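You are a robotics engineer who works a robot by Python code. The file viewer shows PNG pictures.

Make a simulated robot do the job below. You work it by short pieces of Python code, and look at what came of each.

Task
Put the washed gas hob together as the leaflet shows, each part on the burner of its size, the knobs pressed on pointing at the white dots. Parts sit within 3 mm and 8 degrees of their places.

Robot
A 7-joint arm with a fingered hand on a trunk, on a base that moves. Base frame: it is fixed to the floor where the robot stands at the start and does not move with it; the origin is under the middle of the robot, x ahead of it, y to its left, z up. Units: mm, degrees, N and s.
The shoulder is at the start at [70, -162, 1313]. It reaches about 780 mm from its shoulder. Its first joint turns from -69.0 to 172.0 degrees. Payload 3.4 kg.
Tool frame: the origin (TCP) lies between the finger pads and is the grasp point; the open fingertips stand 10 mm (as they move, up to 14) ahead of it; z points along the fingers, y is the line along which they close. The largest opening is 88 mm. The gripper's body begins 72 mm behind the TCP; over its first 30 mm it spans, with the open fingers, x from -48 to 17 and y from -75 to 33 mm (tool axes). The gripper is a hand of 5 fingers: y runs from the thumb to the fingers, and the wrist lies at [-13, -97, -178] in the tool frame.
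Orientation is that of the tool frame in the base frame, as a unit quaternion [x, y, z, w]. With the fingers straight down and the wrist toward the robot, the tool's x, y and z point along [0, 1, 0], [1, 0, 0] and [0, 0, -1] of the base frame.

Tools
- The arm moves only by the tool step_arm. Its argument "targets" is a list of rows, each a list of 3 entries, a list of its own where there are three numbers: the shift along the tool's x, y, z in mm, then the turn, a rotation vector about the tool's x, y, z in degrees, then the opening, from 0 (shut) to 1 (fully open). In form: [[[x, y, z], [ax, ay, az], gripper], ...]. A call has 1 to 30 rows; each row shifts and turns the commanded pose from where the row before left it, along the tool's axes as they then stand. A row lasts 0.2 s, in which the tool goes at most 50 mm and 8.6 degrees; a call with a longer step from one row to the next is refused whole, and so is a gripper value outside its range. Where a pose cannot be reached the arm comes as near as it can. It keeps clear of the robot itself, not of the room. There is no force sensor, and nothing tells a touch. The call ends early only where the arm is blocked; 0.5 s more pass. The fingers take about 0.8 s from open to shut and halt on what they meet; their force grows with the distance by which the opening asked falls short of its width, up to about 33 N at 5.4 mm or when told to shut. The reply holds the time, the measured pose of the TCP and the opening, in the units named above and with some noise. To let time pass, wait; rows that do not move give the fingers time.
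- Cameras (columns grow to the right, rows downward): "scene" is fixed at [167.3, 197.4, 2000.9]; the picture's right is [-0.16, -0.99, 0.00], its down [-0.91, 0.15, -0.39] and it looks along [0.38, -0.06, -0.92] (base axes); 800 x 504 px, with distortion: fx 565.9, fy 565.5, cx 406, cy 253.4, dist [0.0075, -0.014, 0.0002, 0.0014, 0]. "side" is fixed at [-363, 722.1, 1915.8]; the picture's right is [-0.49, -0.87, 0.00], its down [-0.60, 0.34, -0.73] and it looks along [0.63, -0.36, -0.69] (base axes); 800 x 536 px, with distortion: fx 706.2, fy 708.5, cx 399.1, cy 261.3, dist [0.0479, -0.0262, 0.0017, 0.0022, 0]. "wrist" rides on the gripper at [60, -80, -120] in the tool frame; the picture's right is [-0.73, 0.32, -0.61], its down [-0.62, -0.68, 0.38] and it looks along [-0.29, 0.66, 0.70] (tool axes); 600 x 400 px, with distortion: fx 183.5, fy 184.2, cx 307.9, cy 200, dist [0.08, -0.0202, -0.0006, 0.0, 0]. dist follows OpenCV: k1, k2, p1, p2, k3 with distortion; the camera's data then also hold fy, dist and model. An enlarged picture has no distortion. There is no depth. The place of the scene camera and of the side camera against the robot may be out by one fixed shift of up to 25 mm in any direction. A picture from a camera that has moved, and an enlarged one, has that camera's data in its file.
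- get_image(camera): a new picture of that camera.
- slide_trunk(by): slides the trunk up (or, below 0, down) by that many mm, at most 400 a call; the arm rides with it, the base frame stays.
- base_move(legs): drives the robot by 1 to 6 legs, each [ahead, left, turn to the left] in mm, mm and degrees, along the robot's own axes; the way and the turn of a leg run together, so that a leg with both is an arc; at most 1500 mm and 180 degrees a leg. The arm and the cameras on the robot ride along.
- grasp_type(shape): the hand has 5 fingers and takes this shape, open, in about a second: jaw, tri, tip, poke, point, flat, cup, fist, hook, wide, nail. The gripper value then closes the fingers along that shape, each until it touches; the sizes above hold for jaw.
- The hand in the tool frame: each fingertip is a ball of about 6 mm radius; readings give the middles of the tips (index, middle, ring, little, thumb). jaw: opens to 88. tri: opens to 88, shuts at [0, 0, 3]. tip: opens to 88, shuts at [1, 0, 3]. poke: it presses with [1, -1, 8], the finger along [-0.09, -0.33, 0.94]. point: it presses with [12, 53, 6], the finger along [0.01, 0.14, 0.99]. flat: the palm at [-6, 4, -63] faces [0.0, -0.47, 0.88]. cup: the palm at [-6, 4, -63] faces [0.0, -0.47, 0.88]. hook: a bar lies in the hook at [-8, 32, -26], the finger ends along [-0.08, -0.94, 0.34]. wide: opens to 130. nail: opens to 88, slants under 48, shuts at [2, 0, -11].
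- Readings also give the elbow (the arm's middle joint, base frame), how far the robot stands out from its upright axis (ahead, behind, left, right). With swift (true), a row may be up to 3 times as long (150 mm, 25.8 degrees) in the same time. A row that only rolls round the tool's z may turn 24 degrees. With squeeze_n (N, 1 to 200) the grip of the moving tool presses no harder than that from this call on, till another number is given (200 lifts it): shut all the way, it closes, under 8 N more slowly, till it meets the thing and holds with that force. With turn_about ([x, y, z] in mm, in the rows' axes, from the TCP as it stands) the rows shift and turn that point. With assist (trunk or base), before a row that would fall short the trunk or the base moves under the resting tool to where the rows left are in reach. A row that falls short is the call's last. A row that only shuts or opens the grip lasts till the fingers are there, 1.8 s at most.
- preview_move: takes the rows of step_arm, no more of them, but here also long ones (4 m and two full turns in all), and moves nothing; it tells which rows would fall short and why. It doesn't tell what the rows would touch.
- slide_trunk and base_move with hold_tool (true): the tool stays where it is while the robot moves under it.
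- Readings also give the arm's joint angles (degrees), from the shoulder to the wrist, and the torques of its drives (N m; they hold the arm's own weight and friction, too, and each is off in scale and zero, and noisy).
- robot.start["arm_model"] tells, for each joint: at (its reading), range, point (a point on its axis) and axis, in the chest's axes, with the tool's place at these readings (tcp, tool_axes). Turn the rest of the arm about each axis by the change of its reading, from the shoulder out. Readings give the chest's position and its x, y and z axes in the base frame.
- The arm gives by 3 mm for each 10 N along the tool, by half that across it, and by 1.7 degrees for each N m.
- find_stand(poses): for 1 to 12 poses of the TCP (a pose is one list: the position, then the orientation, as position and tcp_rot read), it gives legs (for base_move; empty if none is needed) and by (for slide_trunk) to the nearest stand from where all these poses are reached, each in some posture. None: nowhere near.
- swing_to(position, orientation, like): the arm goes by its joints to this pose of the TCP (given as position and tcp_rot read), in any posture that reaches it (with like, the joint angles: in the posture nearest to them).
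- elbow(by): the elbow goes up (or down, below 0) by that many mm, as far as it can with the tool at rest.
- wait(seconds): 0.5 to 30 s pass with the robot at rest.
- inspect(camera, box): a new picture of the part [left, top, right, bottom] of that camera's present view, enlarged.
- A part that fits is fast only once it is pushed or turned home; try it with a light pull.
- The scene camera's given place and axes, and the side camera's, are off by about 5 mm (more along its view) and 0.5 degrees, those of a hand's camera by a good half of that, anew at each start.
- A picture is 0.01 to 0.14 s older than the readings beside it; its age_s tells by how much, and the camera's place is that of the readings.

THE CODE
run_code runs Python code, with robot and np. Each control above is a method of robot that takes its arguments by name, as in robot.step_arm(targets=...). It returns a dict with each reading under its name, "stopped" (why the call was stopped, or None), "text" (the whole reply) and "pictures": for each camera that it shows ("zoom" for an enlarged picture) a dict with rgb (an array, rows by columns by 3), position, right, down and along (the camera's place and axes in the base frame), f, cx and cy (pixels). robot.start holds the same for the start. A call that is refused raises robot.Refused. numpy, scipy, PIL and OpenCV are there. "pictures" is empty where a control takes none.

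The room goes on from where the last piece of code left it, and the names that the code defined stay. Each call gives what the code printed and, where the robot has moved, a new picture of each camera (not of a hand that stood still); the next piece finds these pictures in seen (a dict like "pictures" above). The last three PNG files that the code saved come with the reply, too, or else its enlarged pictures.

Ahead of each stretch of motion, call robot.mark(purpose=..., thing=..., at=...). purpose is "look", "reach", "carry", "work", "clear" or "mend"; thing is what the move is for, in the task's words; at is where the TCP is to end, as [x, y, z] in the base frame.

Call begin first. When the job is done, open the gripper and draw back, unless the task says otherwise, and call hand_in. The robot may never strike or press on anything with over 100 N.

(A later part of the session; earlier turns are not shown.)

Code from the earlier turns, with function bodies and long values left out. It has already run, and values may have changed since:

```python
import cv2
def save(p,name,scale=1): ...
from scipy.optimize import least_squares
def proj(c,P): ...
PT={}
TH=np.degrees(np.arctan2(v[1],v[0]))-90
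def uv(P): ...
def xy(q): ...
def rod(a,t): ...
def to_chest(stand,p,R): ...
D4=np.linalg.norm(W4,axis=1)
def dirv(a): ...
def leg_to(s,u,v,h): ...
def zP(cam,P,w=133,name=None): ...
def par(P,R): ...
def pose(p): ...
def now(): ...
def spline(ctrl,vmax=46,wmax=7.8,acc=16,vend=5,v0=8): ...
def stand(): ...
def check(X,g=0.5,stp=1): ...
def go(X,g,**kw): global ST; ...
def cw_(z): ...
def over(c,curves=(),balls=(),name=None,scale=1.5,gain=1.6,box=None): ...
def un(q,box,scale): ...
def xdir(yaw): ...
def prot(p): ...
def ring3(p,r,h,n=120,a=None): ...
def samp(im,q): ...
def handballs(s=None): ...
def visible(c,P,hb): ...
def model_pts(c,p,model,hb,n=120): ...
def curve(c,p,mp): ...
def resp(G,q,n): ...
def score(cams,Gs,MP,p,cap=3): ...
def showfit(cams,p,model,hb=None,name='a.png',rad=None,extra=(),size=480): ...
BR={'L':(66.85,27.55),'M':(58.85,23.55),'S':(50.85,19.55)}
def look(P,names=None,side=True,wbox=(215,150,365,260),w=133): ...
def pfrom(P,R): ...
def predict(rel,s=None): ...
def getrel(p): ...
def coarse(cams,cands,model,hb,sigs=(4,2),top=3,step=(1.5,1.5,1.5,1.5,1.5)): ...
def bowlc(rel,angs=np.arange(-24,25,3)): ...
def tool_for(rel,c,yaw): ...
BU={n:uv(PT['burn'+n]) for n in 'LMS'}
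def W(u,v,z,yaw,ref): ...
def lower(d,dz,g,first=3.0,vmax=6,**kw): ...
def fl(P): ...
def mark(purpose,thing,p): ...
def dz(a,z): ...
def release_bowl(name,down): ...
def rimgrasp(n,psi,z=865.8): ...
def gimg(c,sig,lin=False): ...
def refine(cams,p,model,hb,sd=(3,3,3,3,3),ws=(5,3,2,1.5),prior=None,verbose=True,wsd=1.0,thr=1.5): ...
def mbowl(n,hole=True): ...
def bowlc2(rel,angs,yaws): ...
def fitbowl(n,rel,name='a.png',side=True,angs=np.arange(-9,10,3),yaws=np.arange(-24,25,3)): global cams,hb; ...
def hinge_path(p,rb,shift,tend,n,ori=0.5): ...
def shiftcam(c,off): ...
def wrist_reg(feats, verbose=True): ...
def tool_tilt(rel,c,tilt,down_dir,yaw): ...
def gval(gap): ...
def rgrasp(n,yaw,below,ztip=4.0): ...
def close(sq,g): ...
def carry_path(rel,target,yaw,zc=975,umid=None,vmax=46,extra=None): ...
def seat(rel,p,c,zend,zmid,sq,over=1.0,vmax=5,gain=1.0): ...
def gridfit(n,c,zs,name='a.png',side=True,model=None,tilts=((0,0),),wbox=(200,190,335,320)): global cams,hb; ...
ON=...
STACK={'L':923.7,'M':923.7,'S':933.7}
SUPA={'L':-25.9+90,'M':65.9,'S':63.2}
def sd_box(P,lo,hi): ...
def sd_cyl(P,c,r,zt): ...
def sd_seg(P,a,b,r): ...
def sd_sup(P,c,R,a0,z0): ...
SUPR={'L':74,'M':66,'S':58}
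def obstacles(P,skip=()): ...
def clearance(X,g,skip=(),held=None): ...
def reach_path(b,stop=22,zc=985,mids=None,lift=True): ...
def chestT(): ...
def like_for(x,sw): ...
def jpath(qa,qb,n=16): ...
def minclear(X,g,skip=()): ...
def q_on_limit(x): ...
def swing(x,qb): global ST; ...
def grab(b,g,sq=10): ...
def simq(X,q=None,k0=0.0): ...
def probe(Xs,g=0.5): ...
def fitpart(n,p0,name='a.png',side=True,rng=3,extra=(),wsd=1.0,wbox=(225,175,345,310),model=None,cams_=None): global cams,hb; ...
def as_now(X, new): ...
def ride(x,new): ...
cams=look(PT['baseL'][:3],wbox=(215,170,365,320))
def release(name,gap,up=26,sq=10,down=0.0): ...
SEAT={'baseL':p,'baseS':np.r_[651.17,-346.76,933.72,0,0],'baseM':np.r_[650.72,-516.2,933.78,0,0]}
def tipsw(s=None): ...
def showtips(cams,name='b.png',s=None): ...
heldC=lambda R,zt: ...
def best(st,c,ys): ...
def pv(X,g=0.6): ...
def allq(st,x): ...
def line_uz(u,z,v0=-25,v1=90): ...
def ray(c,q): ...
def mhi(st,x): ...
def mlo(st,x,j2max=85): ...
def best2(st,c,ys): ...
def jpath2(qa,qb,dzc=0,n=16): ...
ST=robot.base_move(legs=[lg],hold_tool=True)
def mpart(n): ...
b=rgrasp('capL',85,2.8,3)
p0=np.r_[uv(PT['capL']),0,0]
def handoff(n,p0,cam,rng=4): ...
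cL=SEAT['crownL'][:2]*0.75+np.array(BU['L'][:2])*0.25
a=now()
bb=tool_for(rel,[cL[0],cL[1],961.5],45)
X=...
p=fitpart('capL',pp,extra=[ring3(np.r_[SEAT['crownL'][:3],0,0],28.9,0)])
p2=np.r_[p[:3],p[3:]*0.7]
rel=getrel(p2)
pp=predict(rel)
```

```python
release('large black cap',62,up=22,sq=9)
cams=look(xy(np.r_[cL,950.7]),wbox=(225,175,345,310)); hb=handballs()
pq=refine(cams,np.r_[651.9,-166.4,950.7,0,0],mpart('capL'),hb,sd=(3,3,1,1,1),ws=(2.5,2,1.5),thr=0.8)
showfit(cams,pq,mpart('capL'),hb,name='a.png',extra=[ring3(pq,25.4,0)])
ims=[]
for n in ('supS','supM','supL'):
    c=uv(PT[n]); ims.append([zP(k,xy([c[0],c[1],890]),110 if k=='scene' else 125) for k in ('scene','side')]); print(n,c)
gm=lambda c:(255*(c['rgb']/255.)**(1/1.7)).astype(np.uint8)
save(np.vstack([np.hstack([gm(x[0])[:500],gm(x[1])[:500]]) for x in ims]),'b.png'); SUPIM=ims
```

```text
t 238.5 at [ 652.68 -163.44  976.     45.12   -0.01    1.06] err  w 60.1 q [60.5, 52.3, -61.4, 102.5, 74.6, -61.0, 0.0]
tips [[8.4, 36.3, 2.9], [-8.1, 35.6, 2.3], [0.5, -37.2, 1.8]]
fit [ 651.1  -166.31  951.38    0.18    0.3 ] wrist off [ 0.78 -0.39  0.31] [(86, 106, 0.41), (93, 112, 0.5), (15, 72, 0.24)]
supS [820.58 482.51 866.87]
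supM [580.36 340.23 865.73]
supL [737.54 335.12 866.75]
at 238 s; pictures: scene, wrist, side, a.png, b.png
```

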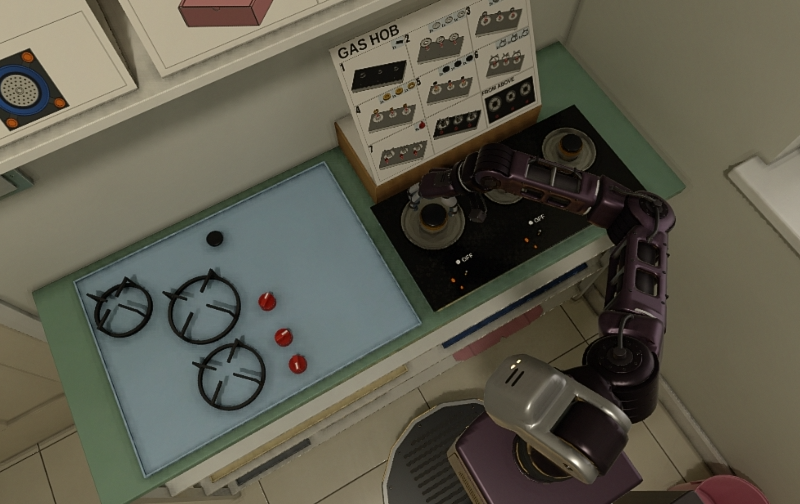

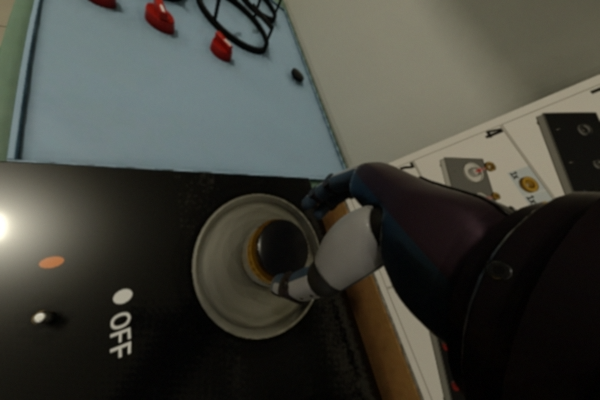

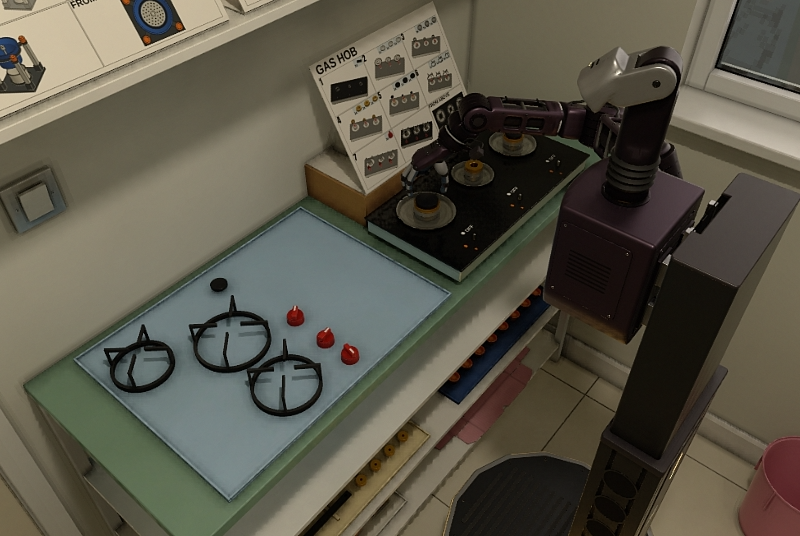

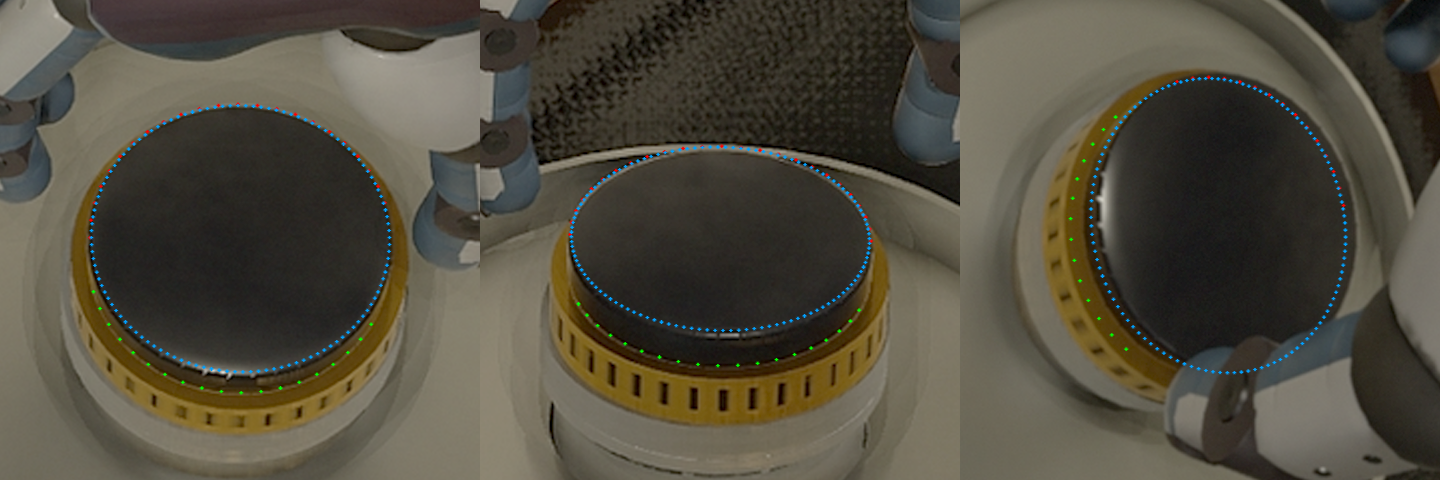

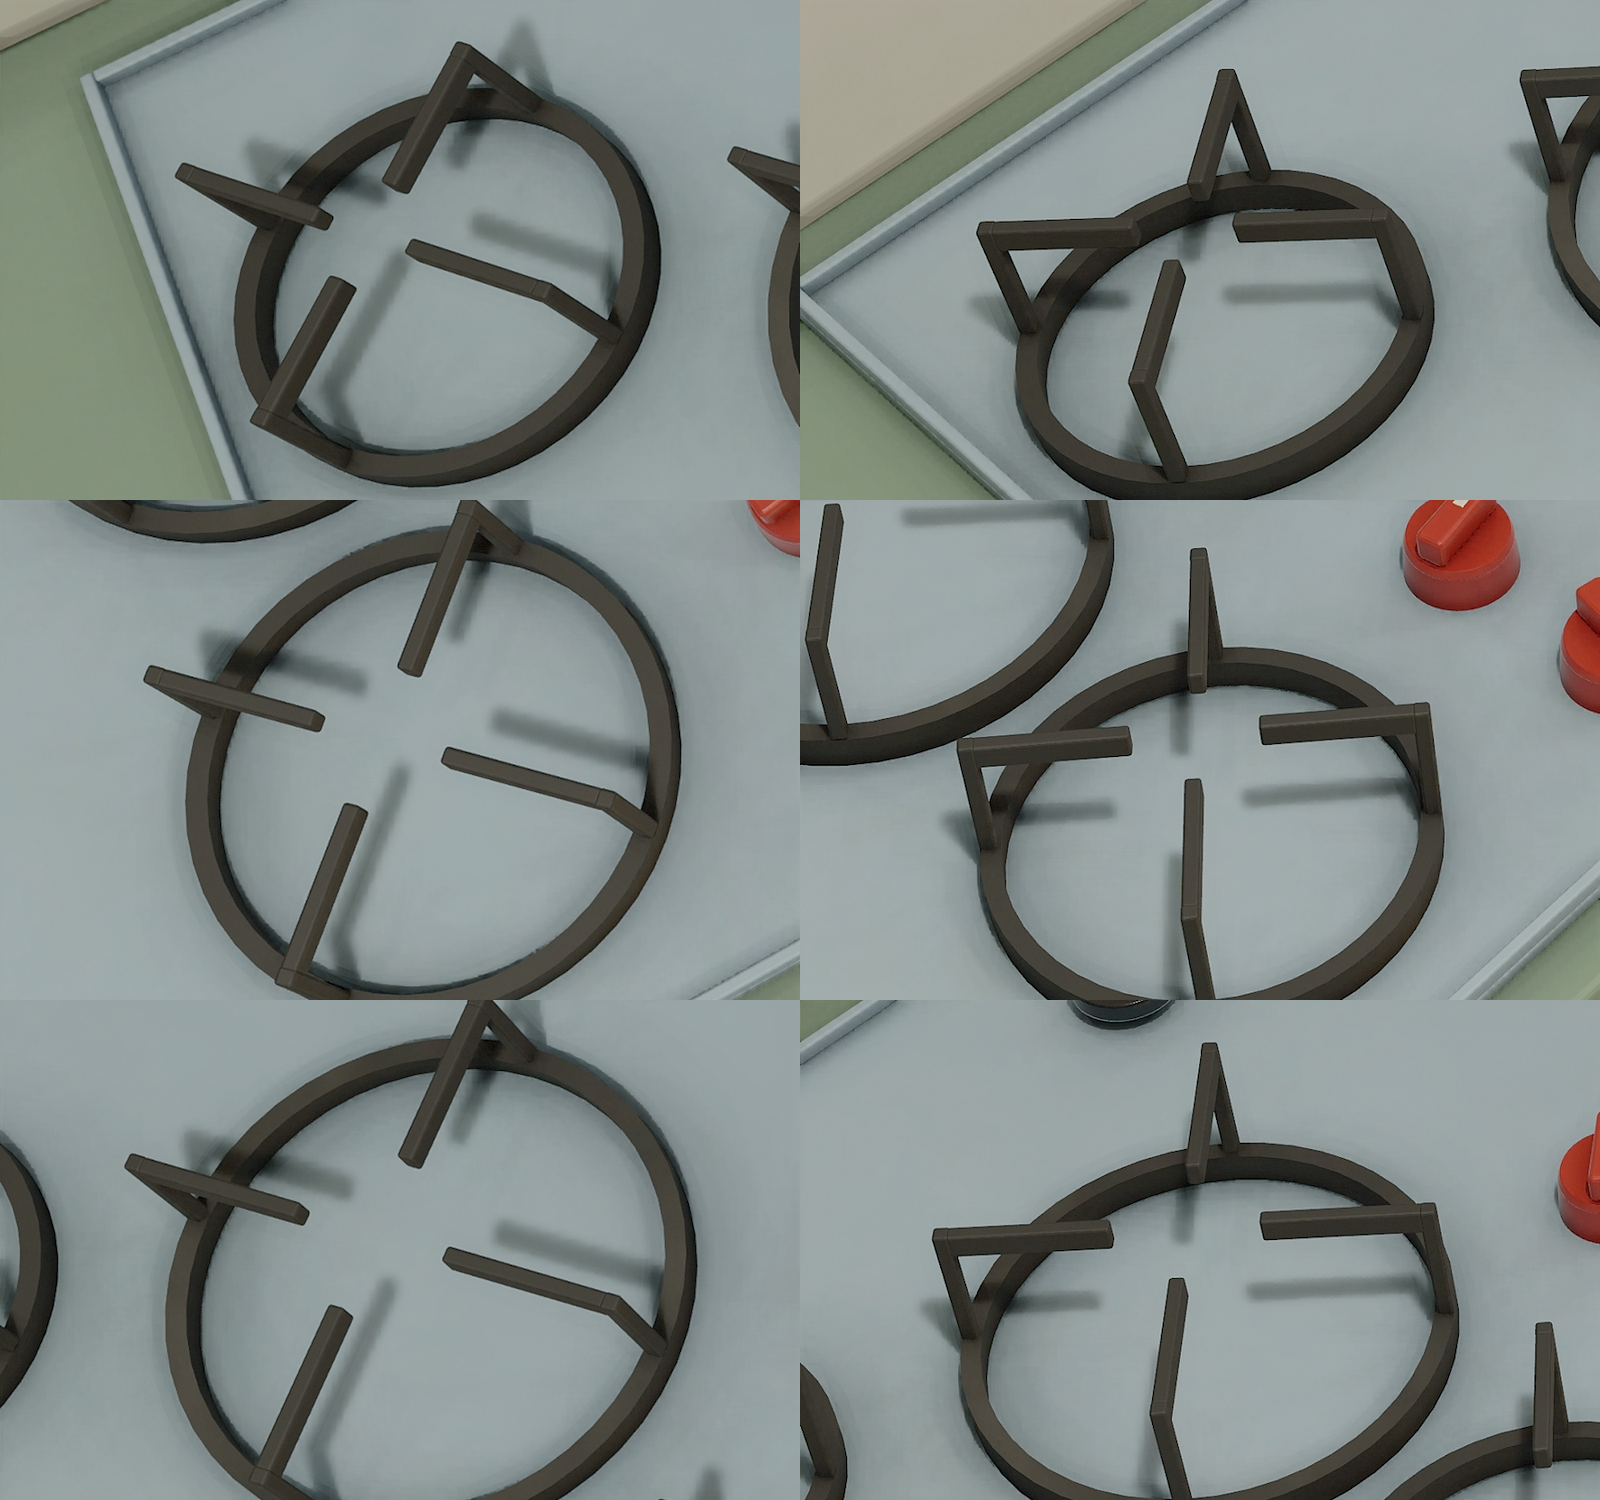

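```python
SEAT['capL']=pq; ON['capL']=False; STACK['L']=951
print(SUPR,BR)
print(D4.max())
```

```text
{'L': 74, 'M': 66, 'S': 58} {'L': (66.85, 27.55), 'M': (58.85, 23.55), 'S': (50.85, 19.55)}
572.737467591986
at 238 s; pictures: none, as the robot has not moved
```

```python
SD={k:dict(R=SUPR[k],rin=SUPR[k]-{'L':52,'M':48,'S':44}[k],H=57.5,ah=8.,aw=2.5,pt=5.,rh=12.,rt=6.) for k in 'LMS'}
def sR(s): return prot(s)@rod([0,0,1],np.radians(s[5]))
def sW(s,L): return xy(s[:3])+np.atleast_2d(L)@sR(s).T
def sboxes(d):
    B=[]
    for i in range(4):
        M=rod([0,0,1],np.pi/2*i)
        B.append((M,np.array([d['rin'],-d['aw'],-d['ah']]),np.array([d['R']-0.5,d['aw'],0]),'a'))
        B.append((M,np.array([d['R']-0.5-d['pt'],-d['aw'],-d['H']+d['rh']]),np.array([d['R']-0.5,d['aw'],0]),'p'))
    return B
def ssd(L,d):
    q=np.c_[np.abs(np.linalg.norm(L[:,:2],axis=1)-(d['R']-d['rt']/2))-d['rt']/2,np.abs(L[:,2]+d['H']-d['rh']/2)-d['rh']/2]; o=np.linalg.norm(np.maximum(q,0),axis=1)+np.minimum(q.max(1),0)
    for M,lo,hi,_ in sboxes(d): o=np.minimum(o,sd_box(L@M,lo,hi))
    return o
def sedges(d,cl,spec=None,step=2.0):
    # silhouette samples seen from the local point cl; spec keeps the samples while the sizes change
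    B=sboxes(d)
    if spec is None:
        spec=[]
        for bi,(M,lo,hi,_) in enumerate(B):
            c=cl@M
            for ax in range(3):
                j,k=[x for x in range(3) if x!=ax]
                for sj in (0,1):
                    for sk in (0,1):
                        fj=c[j]>hi[j] if sj else c[j]<lo[j]; fk=c[k]>hi[k] if sk else c[k]<lo[k]
                        if fj!=fk:
                            n=max(2,int((hi[ax]-lo[ax])/step)) if hi[ax]-lo[ax]>10 else 3
                            for t in (np.arange(n)+1)/(n+1):
                                w=np.zeros(3); w[ax]=t; w[j]=sj; w[k]=sk; spec.append((bi,ax,w))
        for a in np.arange(0,2*np.pi,step/d['R']):
            e=np.array([np.cos(a),np.sin(a),0]); fo=(cl@e)>d['R']; fi=(cl@e)<d['R']-d['rt']
            spec.append((-1,a,(1,0 if fo else 1))); spec.append((-1,a,(0,0 if fi else 1)))
    P=[];T=[];I=[]
    for bi,ax,w in spec:
        if bi>=0:
            M,lo,hi,_=B[bi]; p=lo+(hi-lo)*w; m=(lo+hi)/2; m[ax]=p[ax]; P.append(M@p); T.append(M[:,ax]); I.append(M@m)
        else:
            e=np.array([np.cos(ax),np.sin(ax),0]); P.append(e*(d['R']-d['rt']*(1-w[0]))+[0,0,-d['H']+d['rh']*w[1]]); T.append([-e[1],e[0],0]); I.append(e*(d['R']-d['rt']/2)+[0,0,-d['H']+d['rh']/2])
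    return np.array(P),np.array(T),np.array(I),spec
def sprep(c,s,d,hb,occ=None):
    cl=(np.array(c['position'])-xy(s[:3]))@sR(s); P,T,I,spec=sedges(d,cl)
    v=cl-P; v/=np.linalg.norm(v,axis=1,keepdims=True); o=P-I; o-=v*np.sum(o*v,1,keepdims=True); o-=T*np.sum(o*T,1,keepdims=True)*0; o/=np.linalg.norm(o,axis=1,keepdims=True)+1e-9
    n3=np.cross(T,v); n3/=np.linalg.norm(n3,axis=1,keepdims=True); n3*=np.sign(np.sum(n3*o,1))[:,None]
    ts=np.r_[np.arange(-120,121,2.5)]; Q=(P+1.8*n3)[:,None]+v[:,None]*ts[None,:,None]
    ok=ssd(Q.reshape(-1,3),d).reshape(len(P),-1).min(1)>0.5
    W=sW(s,P); q=proj(c,W); Hh,Ww=c['rgb'].shape[:2]; ok&=(q[:,0]>8)&(q[:,0]<Ww-9)&(q[:,1]>8)&(q[:,1]<Hh-9)
    if hb is not None: ok&=visible(c,W,hb)
    if occ is not None: ok&=occ(c,W)
    t2=proj(c,sW(s,P+0.5*T))-q; n=np.c_[-t2[:,1],t2[:,0]]; n/=np.linalg.norm(n,axis=1,keepdims=True)+1e-9; n*=np.sign(np.sum(n*(proj(c,sW(s,P+n3))-q),1))[:,None]
    return P[ok],n[ok],[x for x,k in zip(spec,ok) if k],q[ok]
def sfit(cams,s,d,hb=None,free=(),sd=(4,4,4,4,4,4),ws=(8,4,2.5,1.5),thr=1.0,wsd=1.2,occ=None,verbose=True):
    d=dict(d); x=np.r_[s,0,0,0,[d[k] for k in free]]; x0=x.copy(); SDv=np.r_[sd,[wsd]*3,[3]*len(free)]; Gs=[gimg(c,0.9,True) for c in cams]
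    sh=lambda c,x: x[:6]+np.r_[x[6:9],0,0,0]*(c['position'][2]<1500); dd_=lambda x: {**d,**dict(zip(free,x[9:]))}
    for w in ws:
        D=[]
        for c,G in zip(cams,Gs):
            P,n,spec,q=sprep(c,sh(c,x),dd_(x),hb,occ)
            if len(P)<3: continue
            t=np.arange(-w,w+0.01,0.2); Q=q[:,None]+n[:,None]*t[None,:,None]; R_=resp(G,Q,np.broadcast_to(n[:,None],Q.shape)); i=R_.argmax(1); ok=(R_.max(1)>thr)&(i>0)&(i<len(t)-1)
            D.append((c,P[ok],[y for y,k in zip(spec,ok) if k],(q+n*t[i][:,None])[ok],n[ok],len(ok)))
        def one(x,c,P,spec,e,n): return np.sum((proj(c,sW(sh(c,x),sedges(dd_(x),None,spec)[0] if free else P))-e)*n,1) if len(P) else np.zeros(0)
        x=least_squares(lambda x:np.concatenate([one(x,*y[:5]) for y in D]+[np.repeat((x-x0)/SDv*0.3,25)]),x,loss='cauchy',f_scale=0.7).x
    if verbose: print('sup',x[:6],'wrist off',x[6:9],dict(zip(free,np.round(x[9:],2))),[(len(y[1]),y[5],round(float(np.median(np.abs(one(x,*y[:5])))),2) if len(y[1]) else None) for y in D])
    sfit.off=x[6:9]
    return x[:6],dd_(x)
def sshow(cams,s,d,hb=None,name='a.png',extra=(),h=500,gain=1.8,off=None,occ=None):
    ims=[]
    for c in cams:
        if off is not None and c['position'][2]<1500: c=shiftcam(c,off)
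        P=sprep(c,s,d,hb,occ)[0]; ims.append(over(c,[sW(s,P[::2])]+list(extra),scale=h/c['rgb'].shape[0],gain=gain)[:h])
    save(np.hstack([i[:min(x.shape[0] for x in ims)] for i in ims]),name)
SP={}
for k,cc in zip('SML',SUPIM):
    c=uv(PT['sup'+k]); s=np.r_[c[:2],912.5,0,0,SUPA[k]-TH]
    SP[k],dk=sfit(cc,s,SD[k],free=('R','rin','H','ah','aw','pt','rh','rt'),sd=(4,4,4,0.3,0.3,4))
    if k=='S': sshow(cc,SP[k],dk)
```

```text
Traceback (most recent call last):
  File "code155", line 61, in sfit
    t=np.arange(-w,w+0.01,0.2); Q=q[:,None]+n[:,None]*t[None,:,None]; R_=resp(G,Q,np.broadcast_to(n[:,None],Q.shape)); i=R_.argmax(1); ok=(R_.max(1)>thr)&(i>0)&(i<len(t)-1)
                                                                         ~~~~^^^^^^^^^^^^^^^^^^^^^^^^^^^^^^^^^^^^^^^^
  File "code40", line 35, in resp
    def resp(G,q,n): return np.sqrt(sum((samp(gx,q)*n[...,0]+samp(gy,q)*n[...,1])**2 for gx,gy in G))
                                    ~~~^^^^^^^^^^^^^^^^^^^^^^^^^^^^^^^^^^^^^^^^^^^^^^^^^^^^^^^^^^^^^
  File "code40", line 35, in <genexpr>
    def resp(G,q,n): return np.sqrt(sum((samp(gx,q)*n[...,0]+samp(gy,q)*n[...,1])**2 for gx,gy in G))
                                         ~~~~^^^^^^
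  File "code40", line 9, in samp
    def samp(im,q): return cv2.remap(im,q[...,0].astype(np.float32).reshape(1,-1),q[...,1].astype(np.float32).reshape(1,-1),cv2.INTER_LINEAR,borderValue=0).reshape(q.shape[:-1])
                           ~~~~~~~~~^^^^^^^^^^^^^^^^^^^^^^^^^^^^^^^^^^^^^^^^^^^^^^^^^^^^^^^^^^^^^^^^^^^^^^^^^^^^^^^^^^^^^^^^^^^^^^^^^^^^^^^^^^^^^^^^^^^^^^^
cv2.error: OpenCV(4.12.0) /io/opencv/modules/imgproc/src/imgwarp.cpp:1713: error: (-215:Assertion failed) dst.cols < SHRT_MAX && dst.rows < SHRT_MAX && src.cols < SHRT_MAX && src.rows < SHRT_MAX in function 'remap'
at 238 s; pictures: none, as the robot has not moved
```

```python
def samp(im,q):
    x=q[...,0].astype(np.float32).ravel(); y=q[...,1].astype(np.float32).ravel(); n=len(x); m=-n%1000
    return cv2.remap(im,np.r_[x,np.zeros(m,np.float32)].reshape(-1,1000),np.r_[y,np.zeros(m,np.float32)].reshape(-1,1000),cv2.INTER_LINEAR,borderValue=0).ravel()[:n].reshape(q.shape[:-1])
SP={}
for k,cc in zip('SML',SUPIM):
    c=uv(PT['sup'+k]); s=np.r_[c[:2],912.5,0,0,SUPA[k]-TH]
    SP[k],dk=sfit(cc,s,SD[k],free=('R','rin','H','ah','aw','pt','rh','rt'),sd=(4,4,4,0.3,0.3,4))
    if k=='S': sshow(cc,SP[k],dk)
```

```text
sup [820.47 482.52 912.52   0.02  -0.08  42.26] wrist off [ 0.  0. -0.] {'R': np.float64(58.2), 'rin': np.float64(14.22), 'H': np.float64(56.84), 'ah': np.float64(7.89), 'aw': np.float64(2.27), 'pt': np.float64(4.33), 'rh': np.float64(10.99), 'rt': np.float64(6.25)} [(589, 628, 0.31), (557, 580, 0.3)]
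sup [580.11 340.56 912.25   0.02  -0.03  45.34] wrist off [ 0. -0. -0.] {'R': np.float64(66.25), 'rin': np.float64(18.17), 'H': np.float64(56.5), 'ah': np.float64(7.77), 'aw': np.float64(2.32), 'pt': np.float64(4.47), 'rh': np.float64(10.69), 'rt': np.float64(6.28)} [(601, 665, 0.3), (604, 650, 0.31)]
sup [737.65 335.16 912.25  -0.03  -0.11  43.71] wrist off [-0.  0. -0.] {'R': np.float64(74.18), 'rin': np.float64(22.23), 'H': np.float64(56.65), 'ah': np.float64(7.83), 'aw': np.float64(2.28), 'pt': np.float64(4.33), 'rh': np.float64(10.74), 'rt': np.float64(6.28)} [(602, 646, 0.29), (671, 720, 0.32)]
at 238 s; pictures: a.png
```

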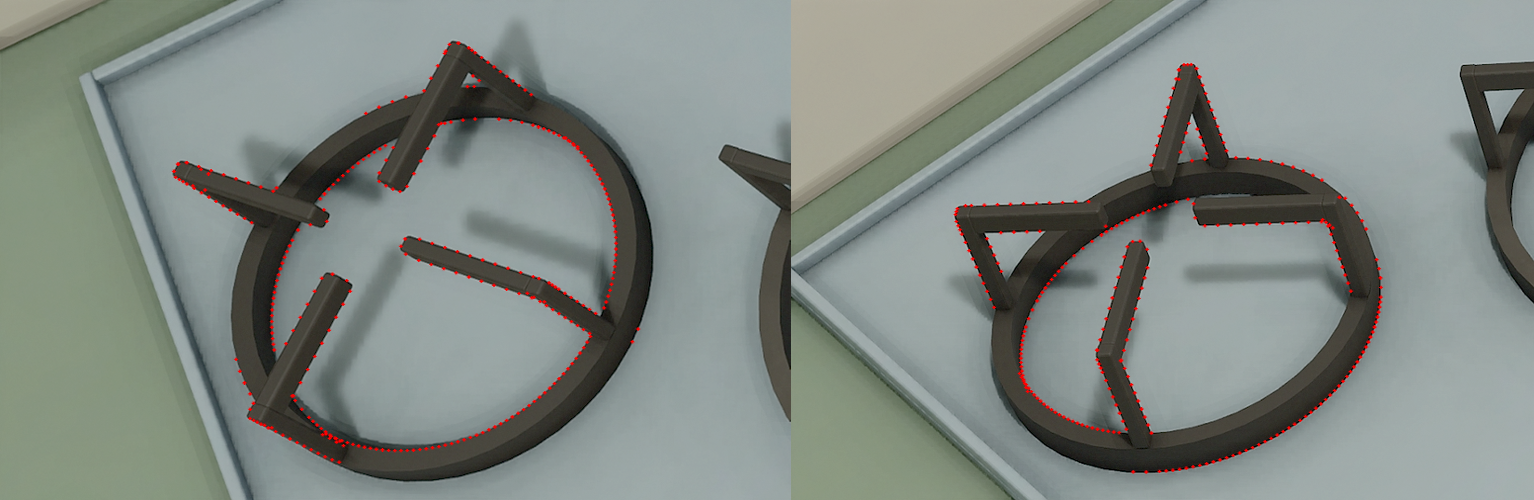

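```python
for k in 'LMS': SD[k].update(R=SUPR[k]+0.2,rin=SUPR[k]-{'L':52,'M':48,'S':44}[k]+0.2,H=56.7,ah=7.85,aw=2.3,pt=4.4,rh=10.8,rt=6.27)
def sgr(k,c,yaw,inside='thumb',z=909.5):
    r=(SD[k]['rin']+SD[k]['R']-0.5)/2; return np.r_[np.array(c[:2])+(dirv(yaw)*r*(1 if inside=='thumb' else -1))[:2],z,yaw,0,0]
def ml(st,x): 
    m,q=mlo(st,x); return (m,q[1] if q else None)
print('capS')
for st in [(185,150,15,1220),(185,200,10,1220),(185,250,0,1220),(185,220,15,1220),(185,180,20,1220),(185,300,0,1220),(185,150,25,1220)]:
    print(st,best2(st,uv(PT['capS']),range(0,50,10)))
print('sup picks')
for st in [(133,-16,0,1220),(170,0,0,1220),(170,30,0,1220),(170,30,6,1220),(180,60,0,1220),(180,100,0,1220),(180,200,10,1220),(180,250,15,1220),(180,330,0,1220),(180,300,10,1220)]:
    print(st,{k+i[0]:ml(st,sgr(k,SP[k],SP[k][5],i)) for k in 'LMS' for i in ('thumb','index')})
print('sup places')
for st in [(133,-16,0,1220),(170,0,0,1220),(170,30,0,1220),(170,30,6,1220),(180,60,0,1220)]:
    print(st,{k+i[0]+str(y):ml(st,sgr(k,BU[k],y,i,962)) for k in 'LSM' for i in ('thumb','index') for y in (45,-45) if not(k=='L' and y<0)})
```

```text
capS
(185, 150, 15, 1220) (16, 10, -1)
(185, 200, 10, 1220) (19, 10, -1)
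(185, 250, 0, 1220) (1, 10, -9)
(185, 220, 15, 1220) (32, 10, 23)
(185, 180, 20, 1220) (33, 10, 25)
(185, 300, 0, 1220) (15, 0, -4)
(185, 150, 25, 1220) (34, 10, 27)
sup picks
(133, -16, 0, 1220) {'Lt': (-99, None), 'Li': (-99, None), 'Mt': (-99, None), 'Mi': (0, -23), 'St': (-99, None), 'Si': (-99, None)}
(170, 0, 0, 1220) {'Lt': (-99, None), 'Li': (-11, -34), 'Mt': (-15, -39), 'Mi': (3, -19), 'St': (-99, None), 'Si': (-99, None)}
(170, 30, 0, 1220) {'Lt': (-99, None), 'Li': (2, -21), 'Mt': (-5, -28), 'Mi': (9, -13), 'St': (-99, None), 'Si': (-99, None)}
(170, 30, 6, 1220) {'Lt': (-99, None), 'Li': (12, -10), 'Mt': (3, -19), 'Mi': (14, -8), 'St': (-99, None), 'Si': (-99, None)}
(180, 60, 0, 1220) {'Lt': (-99, None), 'Li': (11, -12), 'Mt': (2, -20), 'Mi': (13, -9), 'St': (-99, None), 'Si': (-99, None)}
(180, 100, 0, 1220) {'Lt': (-99, None), 'Li': (19, -3), 'Mt': (11, -12), 'Mi': (18, -5), 'St': (-99, None), 'Si': (-99, None)}
(180, 200, 10, 1220) {'Lt': (34, 12), 'Li': (36, 28), 'Mt': (28, 13), 'Mi': (17, 23), 'St': (-99, None), 'Si': (-99, None)}
(180, 250, 15, 1220) {'Lt': (41, 28), 'Li': (36, 44), 'Mt': (25, 31), 'Mi': (7, 45), 'St': (-99, None), 'Si': (31, 9)}
(180, 330, 0, 1220) {'Lt': (41, 18), 'Li': (41, 36), 'Mt': (27, 30), 'Mi': (10, 44), 'St': (-99, None), 'Si': (22, -1)}
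(180, 300, 10, 1220) {'Lt': (43, 28), 'Li': (39, 45), 'Mt': (23, 37), 'Mi': (6, 48), 'St': (-99, None), 'Si': (33, 11)}
sup places
(133, -16, 0, 1220) {'Lt45': (42, 46), 'Li45': (34, 64), 'St45': (38, 63), 'St-45': (18, 57), 'Si45': (35, 74), 'Si-45': (9, 58), 'Mt45': (-99, None), 'Mt-45': (32, 65), 'Mi45': (-99, None), 'Mi-45': (22, 77)}
(170, 0, 0, 1220) {'Lt45': (40, 53), 'Li45': (27, 70), 'St45': (35, 71), 'St-45': (14, 66), 'Si45': (32, 81), 'Si-45': (12, 126), 'Mt45': (12, 61), 'Mt-45': (31, 73), 'Mi45': (0, 64), 'Mi-45': (28, 112)}
(170, 30, 0, 1220) {'Lt45': (41, 57), 'Li45': (30, 74), 'St45': (36, 71), 'St-45': (18, 68), 'Si45': (32, 81), 'Si-45': (15, 123), 'Mt45': (-99, None), 'Mt-45': (34, 72), 'Mi45': (-99, None), 'Mi-45': (28, 111)}
(170, 30, 6, 1220) {'Lt45': (37, 67), 'Li45': (27, 77), 'St45': (33, 80), 'St-45': (20, 116), 'Si45': (31, 91), 'Si-45': (22, 117), 'Mt45': (-99, None), 'Mt-45': (35, 81), 'Mi45': (-99, None), 'Mi-45': (41, 104)}
(180, 60, 0, 1220) {'Lt45': (40, 62), 'Li45': (31, 78), 'St45': (32, 73), 'St-45': (18, 72), 'Si45': (28, 82), 'Si-45': (21, 119), 'Mt45': (-99, None), 'Mt-45': (35, 72), 'Mi45': (-99, None), 'Mi-45': (31, 106)}
at 238 s; pictures: none, as the robot has not moved
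```

```python
def ridepath(x,new,n=10,old=None):
    s0=np.array(old if old is not None else stand()); s1=np.array(new,float); out=[]
    P,R=pose(x); pc,Rc_=to_chest(s0,P,R); th=np.radians(s1[2]-s0[2]); ch=s1[:2]-s0[:2]
    for t in np.linspace(0,1,n+1):
        k=t if abs(th)<1e-6 else np.sin(th*t/2)/np.sin(th/2); pos=s0[:2]+k*(rod([0,0,1],th*(t-1)/2)[:2,:2]@ch)
        M=rod([0,0,1],np.radians(TH+s0[2])+th*t); out.append(par(xy([pos[0],pos[1],s0[3]])+M@pc,M@Rc_))
    return np.array(out)
new=(180,190,18,stand()[3]); Xr=ridepath(now(),new); print(np.round(Xr)); clearance(Xr,gval(60))
for yw in (5,10,15,20,30):
    b=rgrasp('capS',yw,2.8,3); print(yw,mlo(new,b),mlo(new,dz(b,60))); clearance(np.array([dz(b,50),b]),gval(47),skip=('capS',))
for st in [(170,120,0,1220),(170,90,0,1220),(170,60,0,1220),(160,90,3,1220)]:
    print(st,[(y,mlo(st,np.r_[BU['S'][:2],958,y,0,0])) for y in (-10,0,10)])
```

```text
[[ 653. -163.  976.   45.   -0.    1.]
 [ 665. -127.  976.   47.   -0.    1.]
 [ 675.  -91.  976.   49.   -0.    1.]
 [ 685.  -54.  976.   50.   -0.    1.]
 [ 693.  -17.  976.   52.   -0.    1.]
 [ 701.   21.  976.   54.   -0.    1.]
 [ 707.   58.  976.   56.   -0.    1.]
 [ 712.   96.  976.   58.   -0.    1.]
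 [ 716.  134.  976.   59.   -0.    1.]
 [ 718.  172.  976.   61.   -0.    1.]
 [ 720.  210.  976.   63.   -0.    1.]]
clear [((12, 0.5), 'stackL')]
5 (29, [70, 21, -85, 50, 46, -51, 57]) (33, [87, 23, -112, 58, 65, -48, 66])
clear []
10 (29, [67, 22, -79, 50, 45, -50, 49]) (34, [88, 24, -112, 59, 67, -45, 60])
clear []
15 (29, [63, 21, -68, 50, 42, -51, 37]) (36, [85, 26, -107, 59, 66, -44, 52])
clear []
20 (29, [60, 20, -57, 49, 40, -52, 26]) (38, [85, 27, -106, 58, 70, -41, 44])
clear []
30 (26, [55, 16, -36, 46, 37, -54, 1]) (35, [77, 28, -89, 56, 70, -44, 23])
clear []
(170, 120, 0, 1220) [(-10, (40, [71, 84, -86, 90, 73, -41, 25])), (0, (42, [70, 83, -85, 86, 86, -39, 4])), (10, (41, [71, 82, -85, 81, 101, -40, -17]))]
(170, 90, 0, 1220) [(-10, (38, [75, 83, -90, 96, 66, -42, 34])), (0, (42, [73, 83, -88, 93, 78, -39, 15])), (10, (42, [73, 83, -87, 88, 93, -39, -7]))]
(170, 60, 0, 1220) [(-10, (36, [78, 82, -94, 102, 60, -45, 43])), (0, (40, [77, 83, -92, 98, 71, -40, 25])), (10, (42, [76, 83, -91, 94, 85, -38, 3]))]
(160, 90, 3, 1220) [(-10, (38, [64, 86, -79, 95, 67, -42, 33])), (0, (42, [61, 86, -76, 91, 80, -39, 13])), (10, (42, [62, 85, -77, 87, 94, -39, -9]))]
at 238 s; pictures: none, as the robot has not moved
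```

```python
b=rgrasp('capS',18,2.8,3)
mark('reach','small black cap',b)
lg=leg_to(ST,180,195,18); print(lg)
ST=robot.base_move(legs=[lg]); print(ST['stopped'],ST['time'],now(),stand(),ST['joint angles'])
a=now()
X=spline([a,np.r_[a[0]*0.55+b[0]*0.45,a[1]*0.6+b[1]*0.4,972,(a[3:]+b[3:])/2],np.r_[b[0]-6,b[1]-2,935,b[3:]],dz(b,36),dz(b,18)],vend=4)
g=np.linspace(gval(60),gval(47),len(X)-1); check(X,g); clearance(X,g,skip=('capS',))
```

```text
[83.04928380449775, 200.184975631558, 17.63832887208376]
None 240.5 [722.54 212.14 974.4   62.48   0.28   0.9 ] (np.float64(181.86820758438367), np.float64(194.05072808429122), np.float64(17.792419173190517), np.float64(1217.5)) [60.7, 52.1, -61.5, 102.4, 74.6, -61.4, 0.0]
rows 9 margins [32, 32, 32, 32, 31, 30, 30, 32, 34, 34]
every row is in reach
clear []
at 241 s; pictures: scene, wrist, side
```

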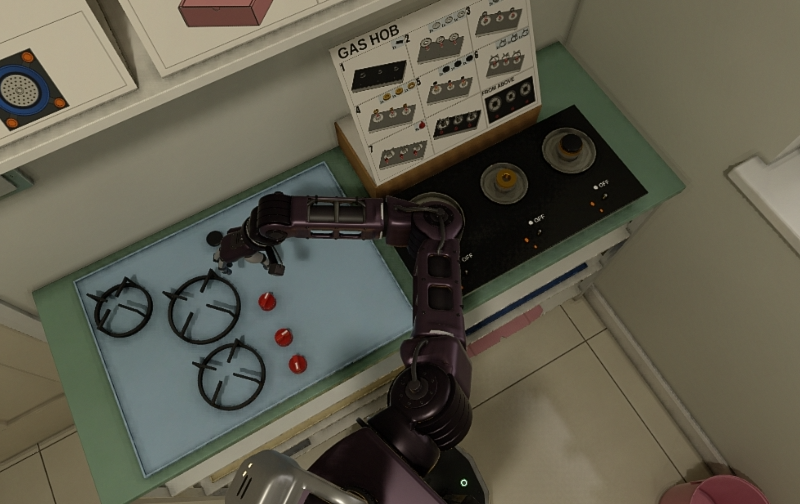

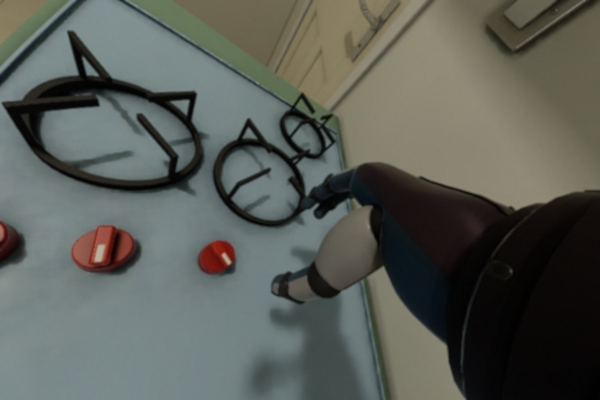

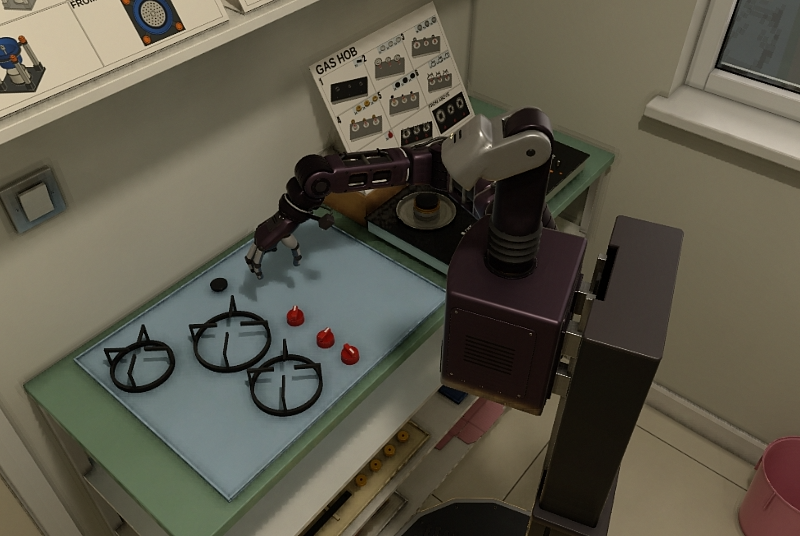

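```python
go(X,g); print(uv(ST['elbow']))
p0=np.r_[uv(PT['capS']),0,0]
p=fitpart('capS',p0,rng=1.8); print(p, p0, handoff('capS',p0,cams[-1]))
```

```text
t 242.8 at [874.23 255.14 886.8   18.18   0.1   -0.05] err [-0.13  0.08  0.4   0.18  0.1  -0.05] w 46.0 q [62.6, 23.3, -63.3, 54.9, 42.1, -54.8, 32.4]
tips [[6.7, 29.0, 3.1], [-8.2, 29.0, 3.0], [0.4, -30.2, 1.4]]
[ 582.06   49.09 1091.9 ]
fit [876.57 253.38 867.22   0.7    2.8 ] wrist off [-0.57 -0.95 -0.06] [(4, 12, 0.25), (97, 98, 0.13), (47, 72, 0.3)]
[876.57 253.38 867.22   0.7    2.8 ] [874.67 254.11 868.2    0.     0.  ] [-1.  -0.5 -0.5]
at 243 s; pictures: scene, wrist, side, a.png
```

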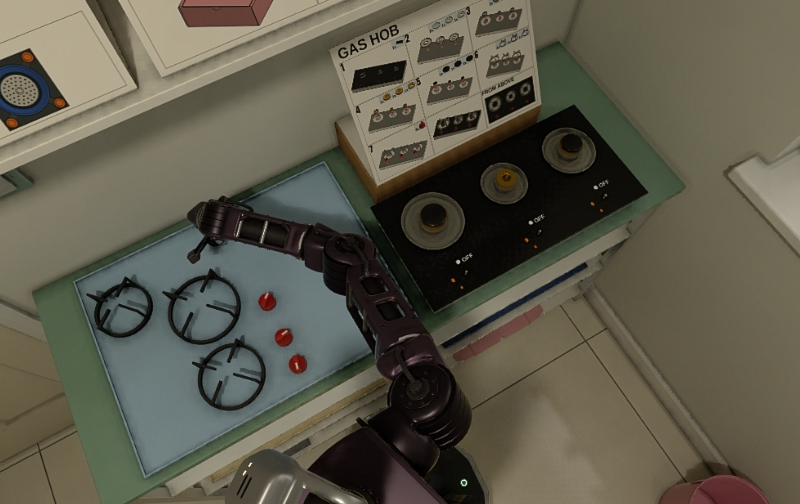

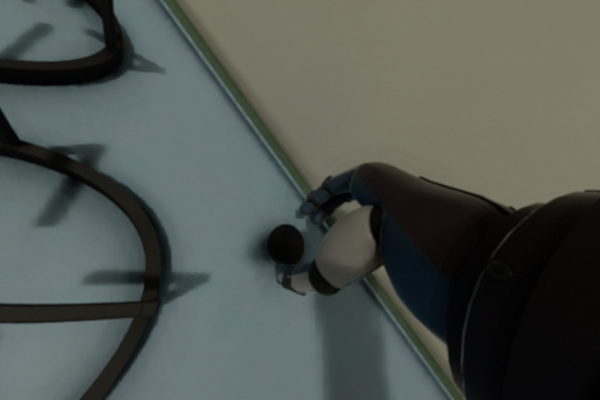

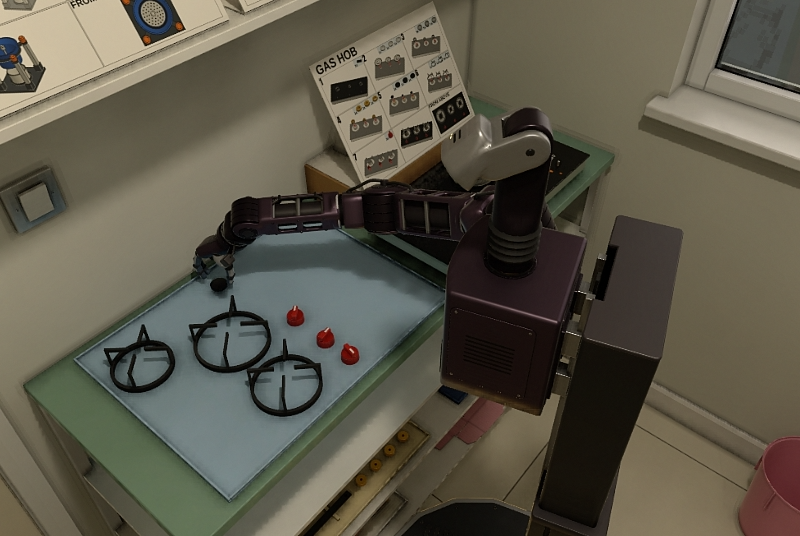

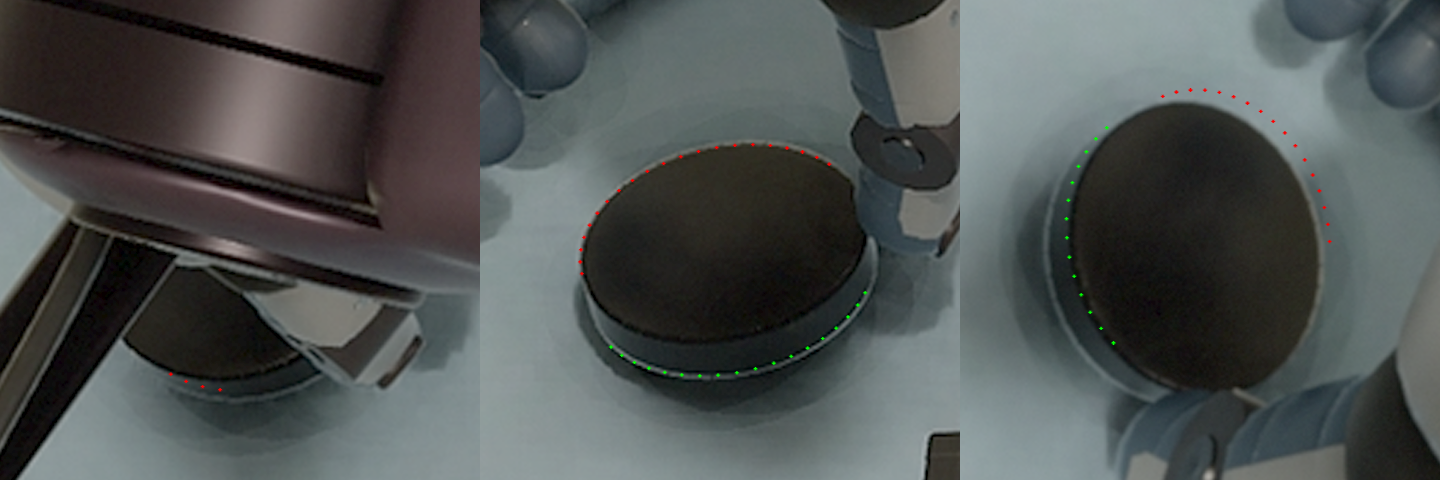

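```python
grab(b+np.r_[-0.5,-0.2,-0.3,0,0,0],gval(47),9)
p=fitpart('capS',p0,rng=1.8); o=handoff('capS',p0,cams[-1]); print(o)
rel=getrel(np.r_[p0[:3]+o,0,0]); print(rel[0])
cS=SEAT['crownS'][:2]*0.75+np.array(BU['S'][:2])*0.25; a=now()
newB=(135,0,0,stand()[3]); bb=tool_for(rel,[cS[0],cS[1],961.5],20)
pre=ridepath(dz(bb,32),stand(),old=newB)[-1]; print(pre)
Xr=ridepath(pre,newB); print(np.round(Xr)); clearance(Xr,gval(30),skip=('capS',),held=heldC(18,0))
X=spline([a,dz(a,40),np.r_[a[0]-8,a[1]-10,960,a[3:]],np.r_[(a[:2]+pre[:2])/2,995,(a[3:]+pre[3:])/2],pre],vmax=46,acc=14,v0=6,vend=8)
check(X,0); clearance(X,gval(30),skip=('capS',),held=heldC(18,0))
```

```text
t 245.4 at [872.35 255.52 867.1   18.18   0.05  -0.15] err  w 30.8 q [61.2, 22.0, -63.3, 51.8, 41.5, -51.8, 31.7]
tips [[7.2, 21.5, 2.5], [-8.2, 19.9, 3.6], [0.2, -21.9, 2.1]]
fit [873.49 255.37 866.69   0.36  -0.12] wrist off [-0.21  0.03 -0.21] [(35, 39, 0.29), (16, 37, 0.25)]
[-1.  -1.5  0. ]
[-3.19  0.34 -1.09]
[777.2   24.17 992.4   37.79   0.05  -0.15]
[[ 777.   24.  992.   38.    0.   -0.]
 [ 770.  -14.  992.   36.    0.   -0.]
 [ 761.  -52.  992.   34.    0.   -0.]
 [ 751.  -90.  992.   32.    0.   -0.]
 [ 740. -128.  992.   31.    0.   -0.]
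 [ 728. -165.  992.   29.    0.   -0.]
 [ 714. -201.  992.   27.    0.   -0.]
 [ 700. -238.  992.   25.    0.   -0.]
 [ 684. -273.  992.   24.    0.   -0.]
 [ 667. -309.  992.   22.    0.   -0.]
 [ 650. -344.  992.   20.    0.   -0.]]
clear [((16, 3.0), 'leaflet')]
rows 10 margins [31, 34, 33, 29, 27, 28, 29, 30, 31, 31, 31]
every row is in reach
clear []
at 245 s; pictures: scene, wrist, side, a.png
```

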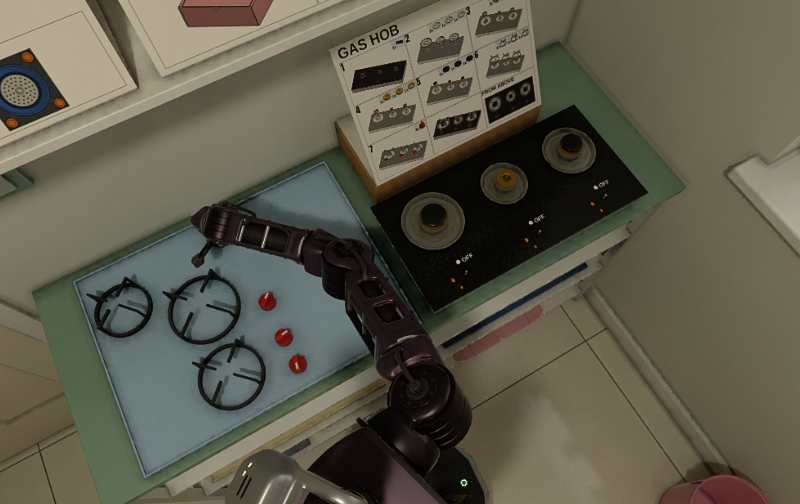

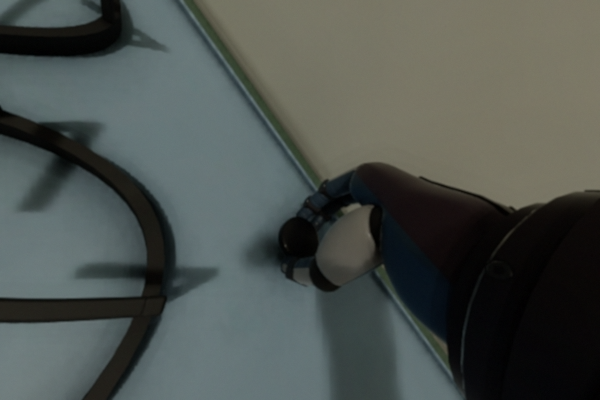

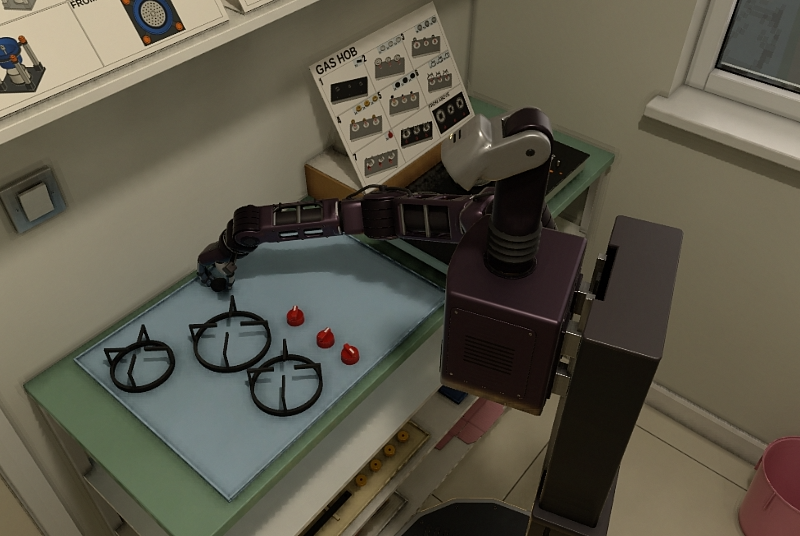

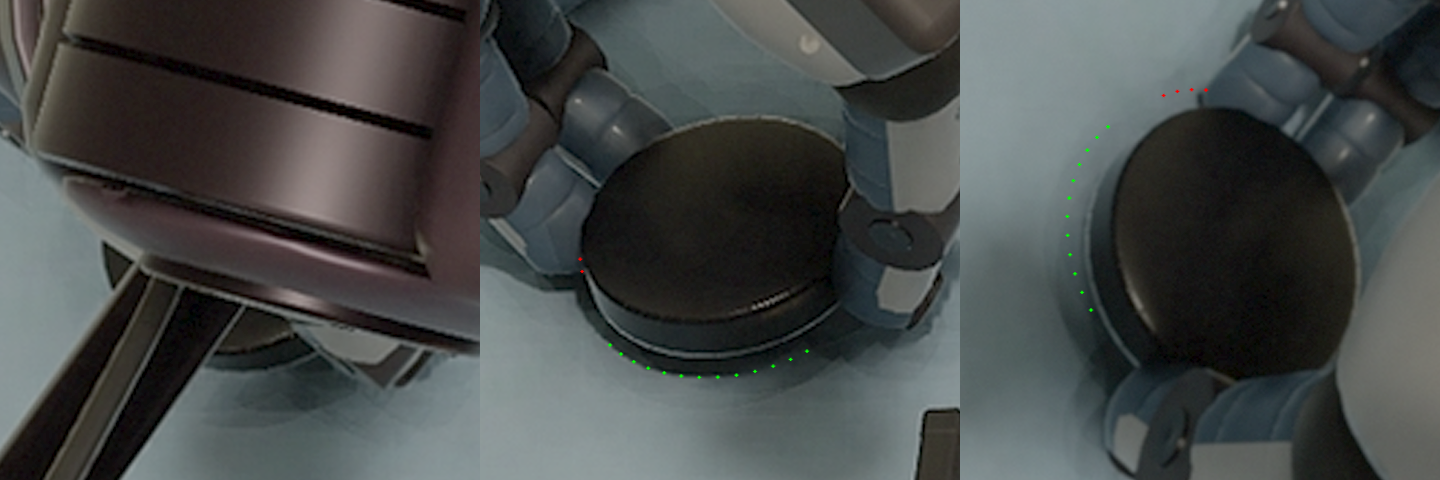

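```python
rel=(np.array([-1.5,-0.3,-0.8]),rel[1]); bb=tool_for(rel,[cS[0],cS[1],961.5],20)
endp=np.r_[618,-322,995,22,0,0]
pre=ridepath(endp,stand(),old=newB)[-1]; print(pre)
Xr=ridepath(pre,newB); print(minclear(Xr,gval(30),skip=('capS',)))
X=spline([a,dz(a,40),np.r_[a[0]-8,a[1]-10,960,a[3:]],np.r_[(a[:2]+pre[:2])/2,995,(a[3:]+pre[3:])/2],pre],vmax=46,acc=14,v0=6,vend=8)
check(X,0)
mark('carry','small black cap',dz(bb,-9))
go(X,0,squeeze_n=9)
ST=robot.base_move(legs=[leg_to(ST,135,0,0)]); print(ST['stopped'],ST['time'],now(),stand(),ST['joint angles'],ST['gripper_width'])
pp=predict(rel); p=fitpart('capS',pp,rng=3); print(pp)
```

```text
[740.46  34.99 995.    39.79  -0.     0.  ]
(32, 'stackL')
rows 10 margins [31, 34, 33, 29, 27, 27, 28, 29, 30, 31, 31]
every row is in reach
t 247.9 at [739.73  34.48 994.2   39.82  -0.08   0.14] err [-0.74 -0.5  -0.8   0.03 -0.08  0.14] w 0.0 q [53.2, 77.7, -55.4, 105.6, 79.8, -53.6, 4.6]
tips [[6.8, 3.2, 2.9], [-8.9, 1.4, 2.6], [0.2, -1.6, 1.1]]
None 250.0 [ 619.91 -327.62  995.4    21.82   -0.12    0.3 ] (np.float64(135.5152324558925), np.float64(-4.770929932981839), np.float64(0.02567849283704504), np.float64(1215.5)) [53.2, 77.7, -55.3, 105.5, 79.9, -53.7, 4.5] 0.0
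fit [ 621.61 -330.19 1001.31    0.36    1.24] wrist off [ 0.22 -0.34  0.19] [(18, 40, 0.5), (23, 51, 0.53), (10, 19, 0.85)]
[ 620.19 -329.13  996.19    0.49    0.01]
at 250 s; pictures: scene, wrist, side, a.png
```

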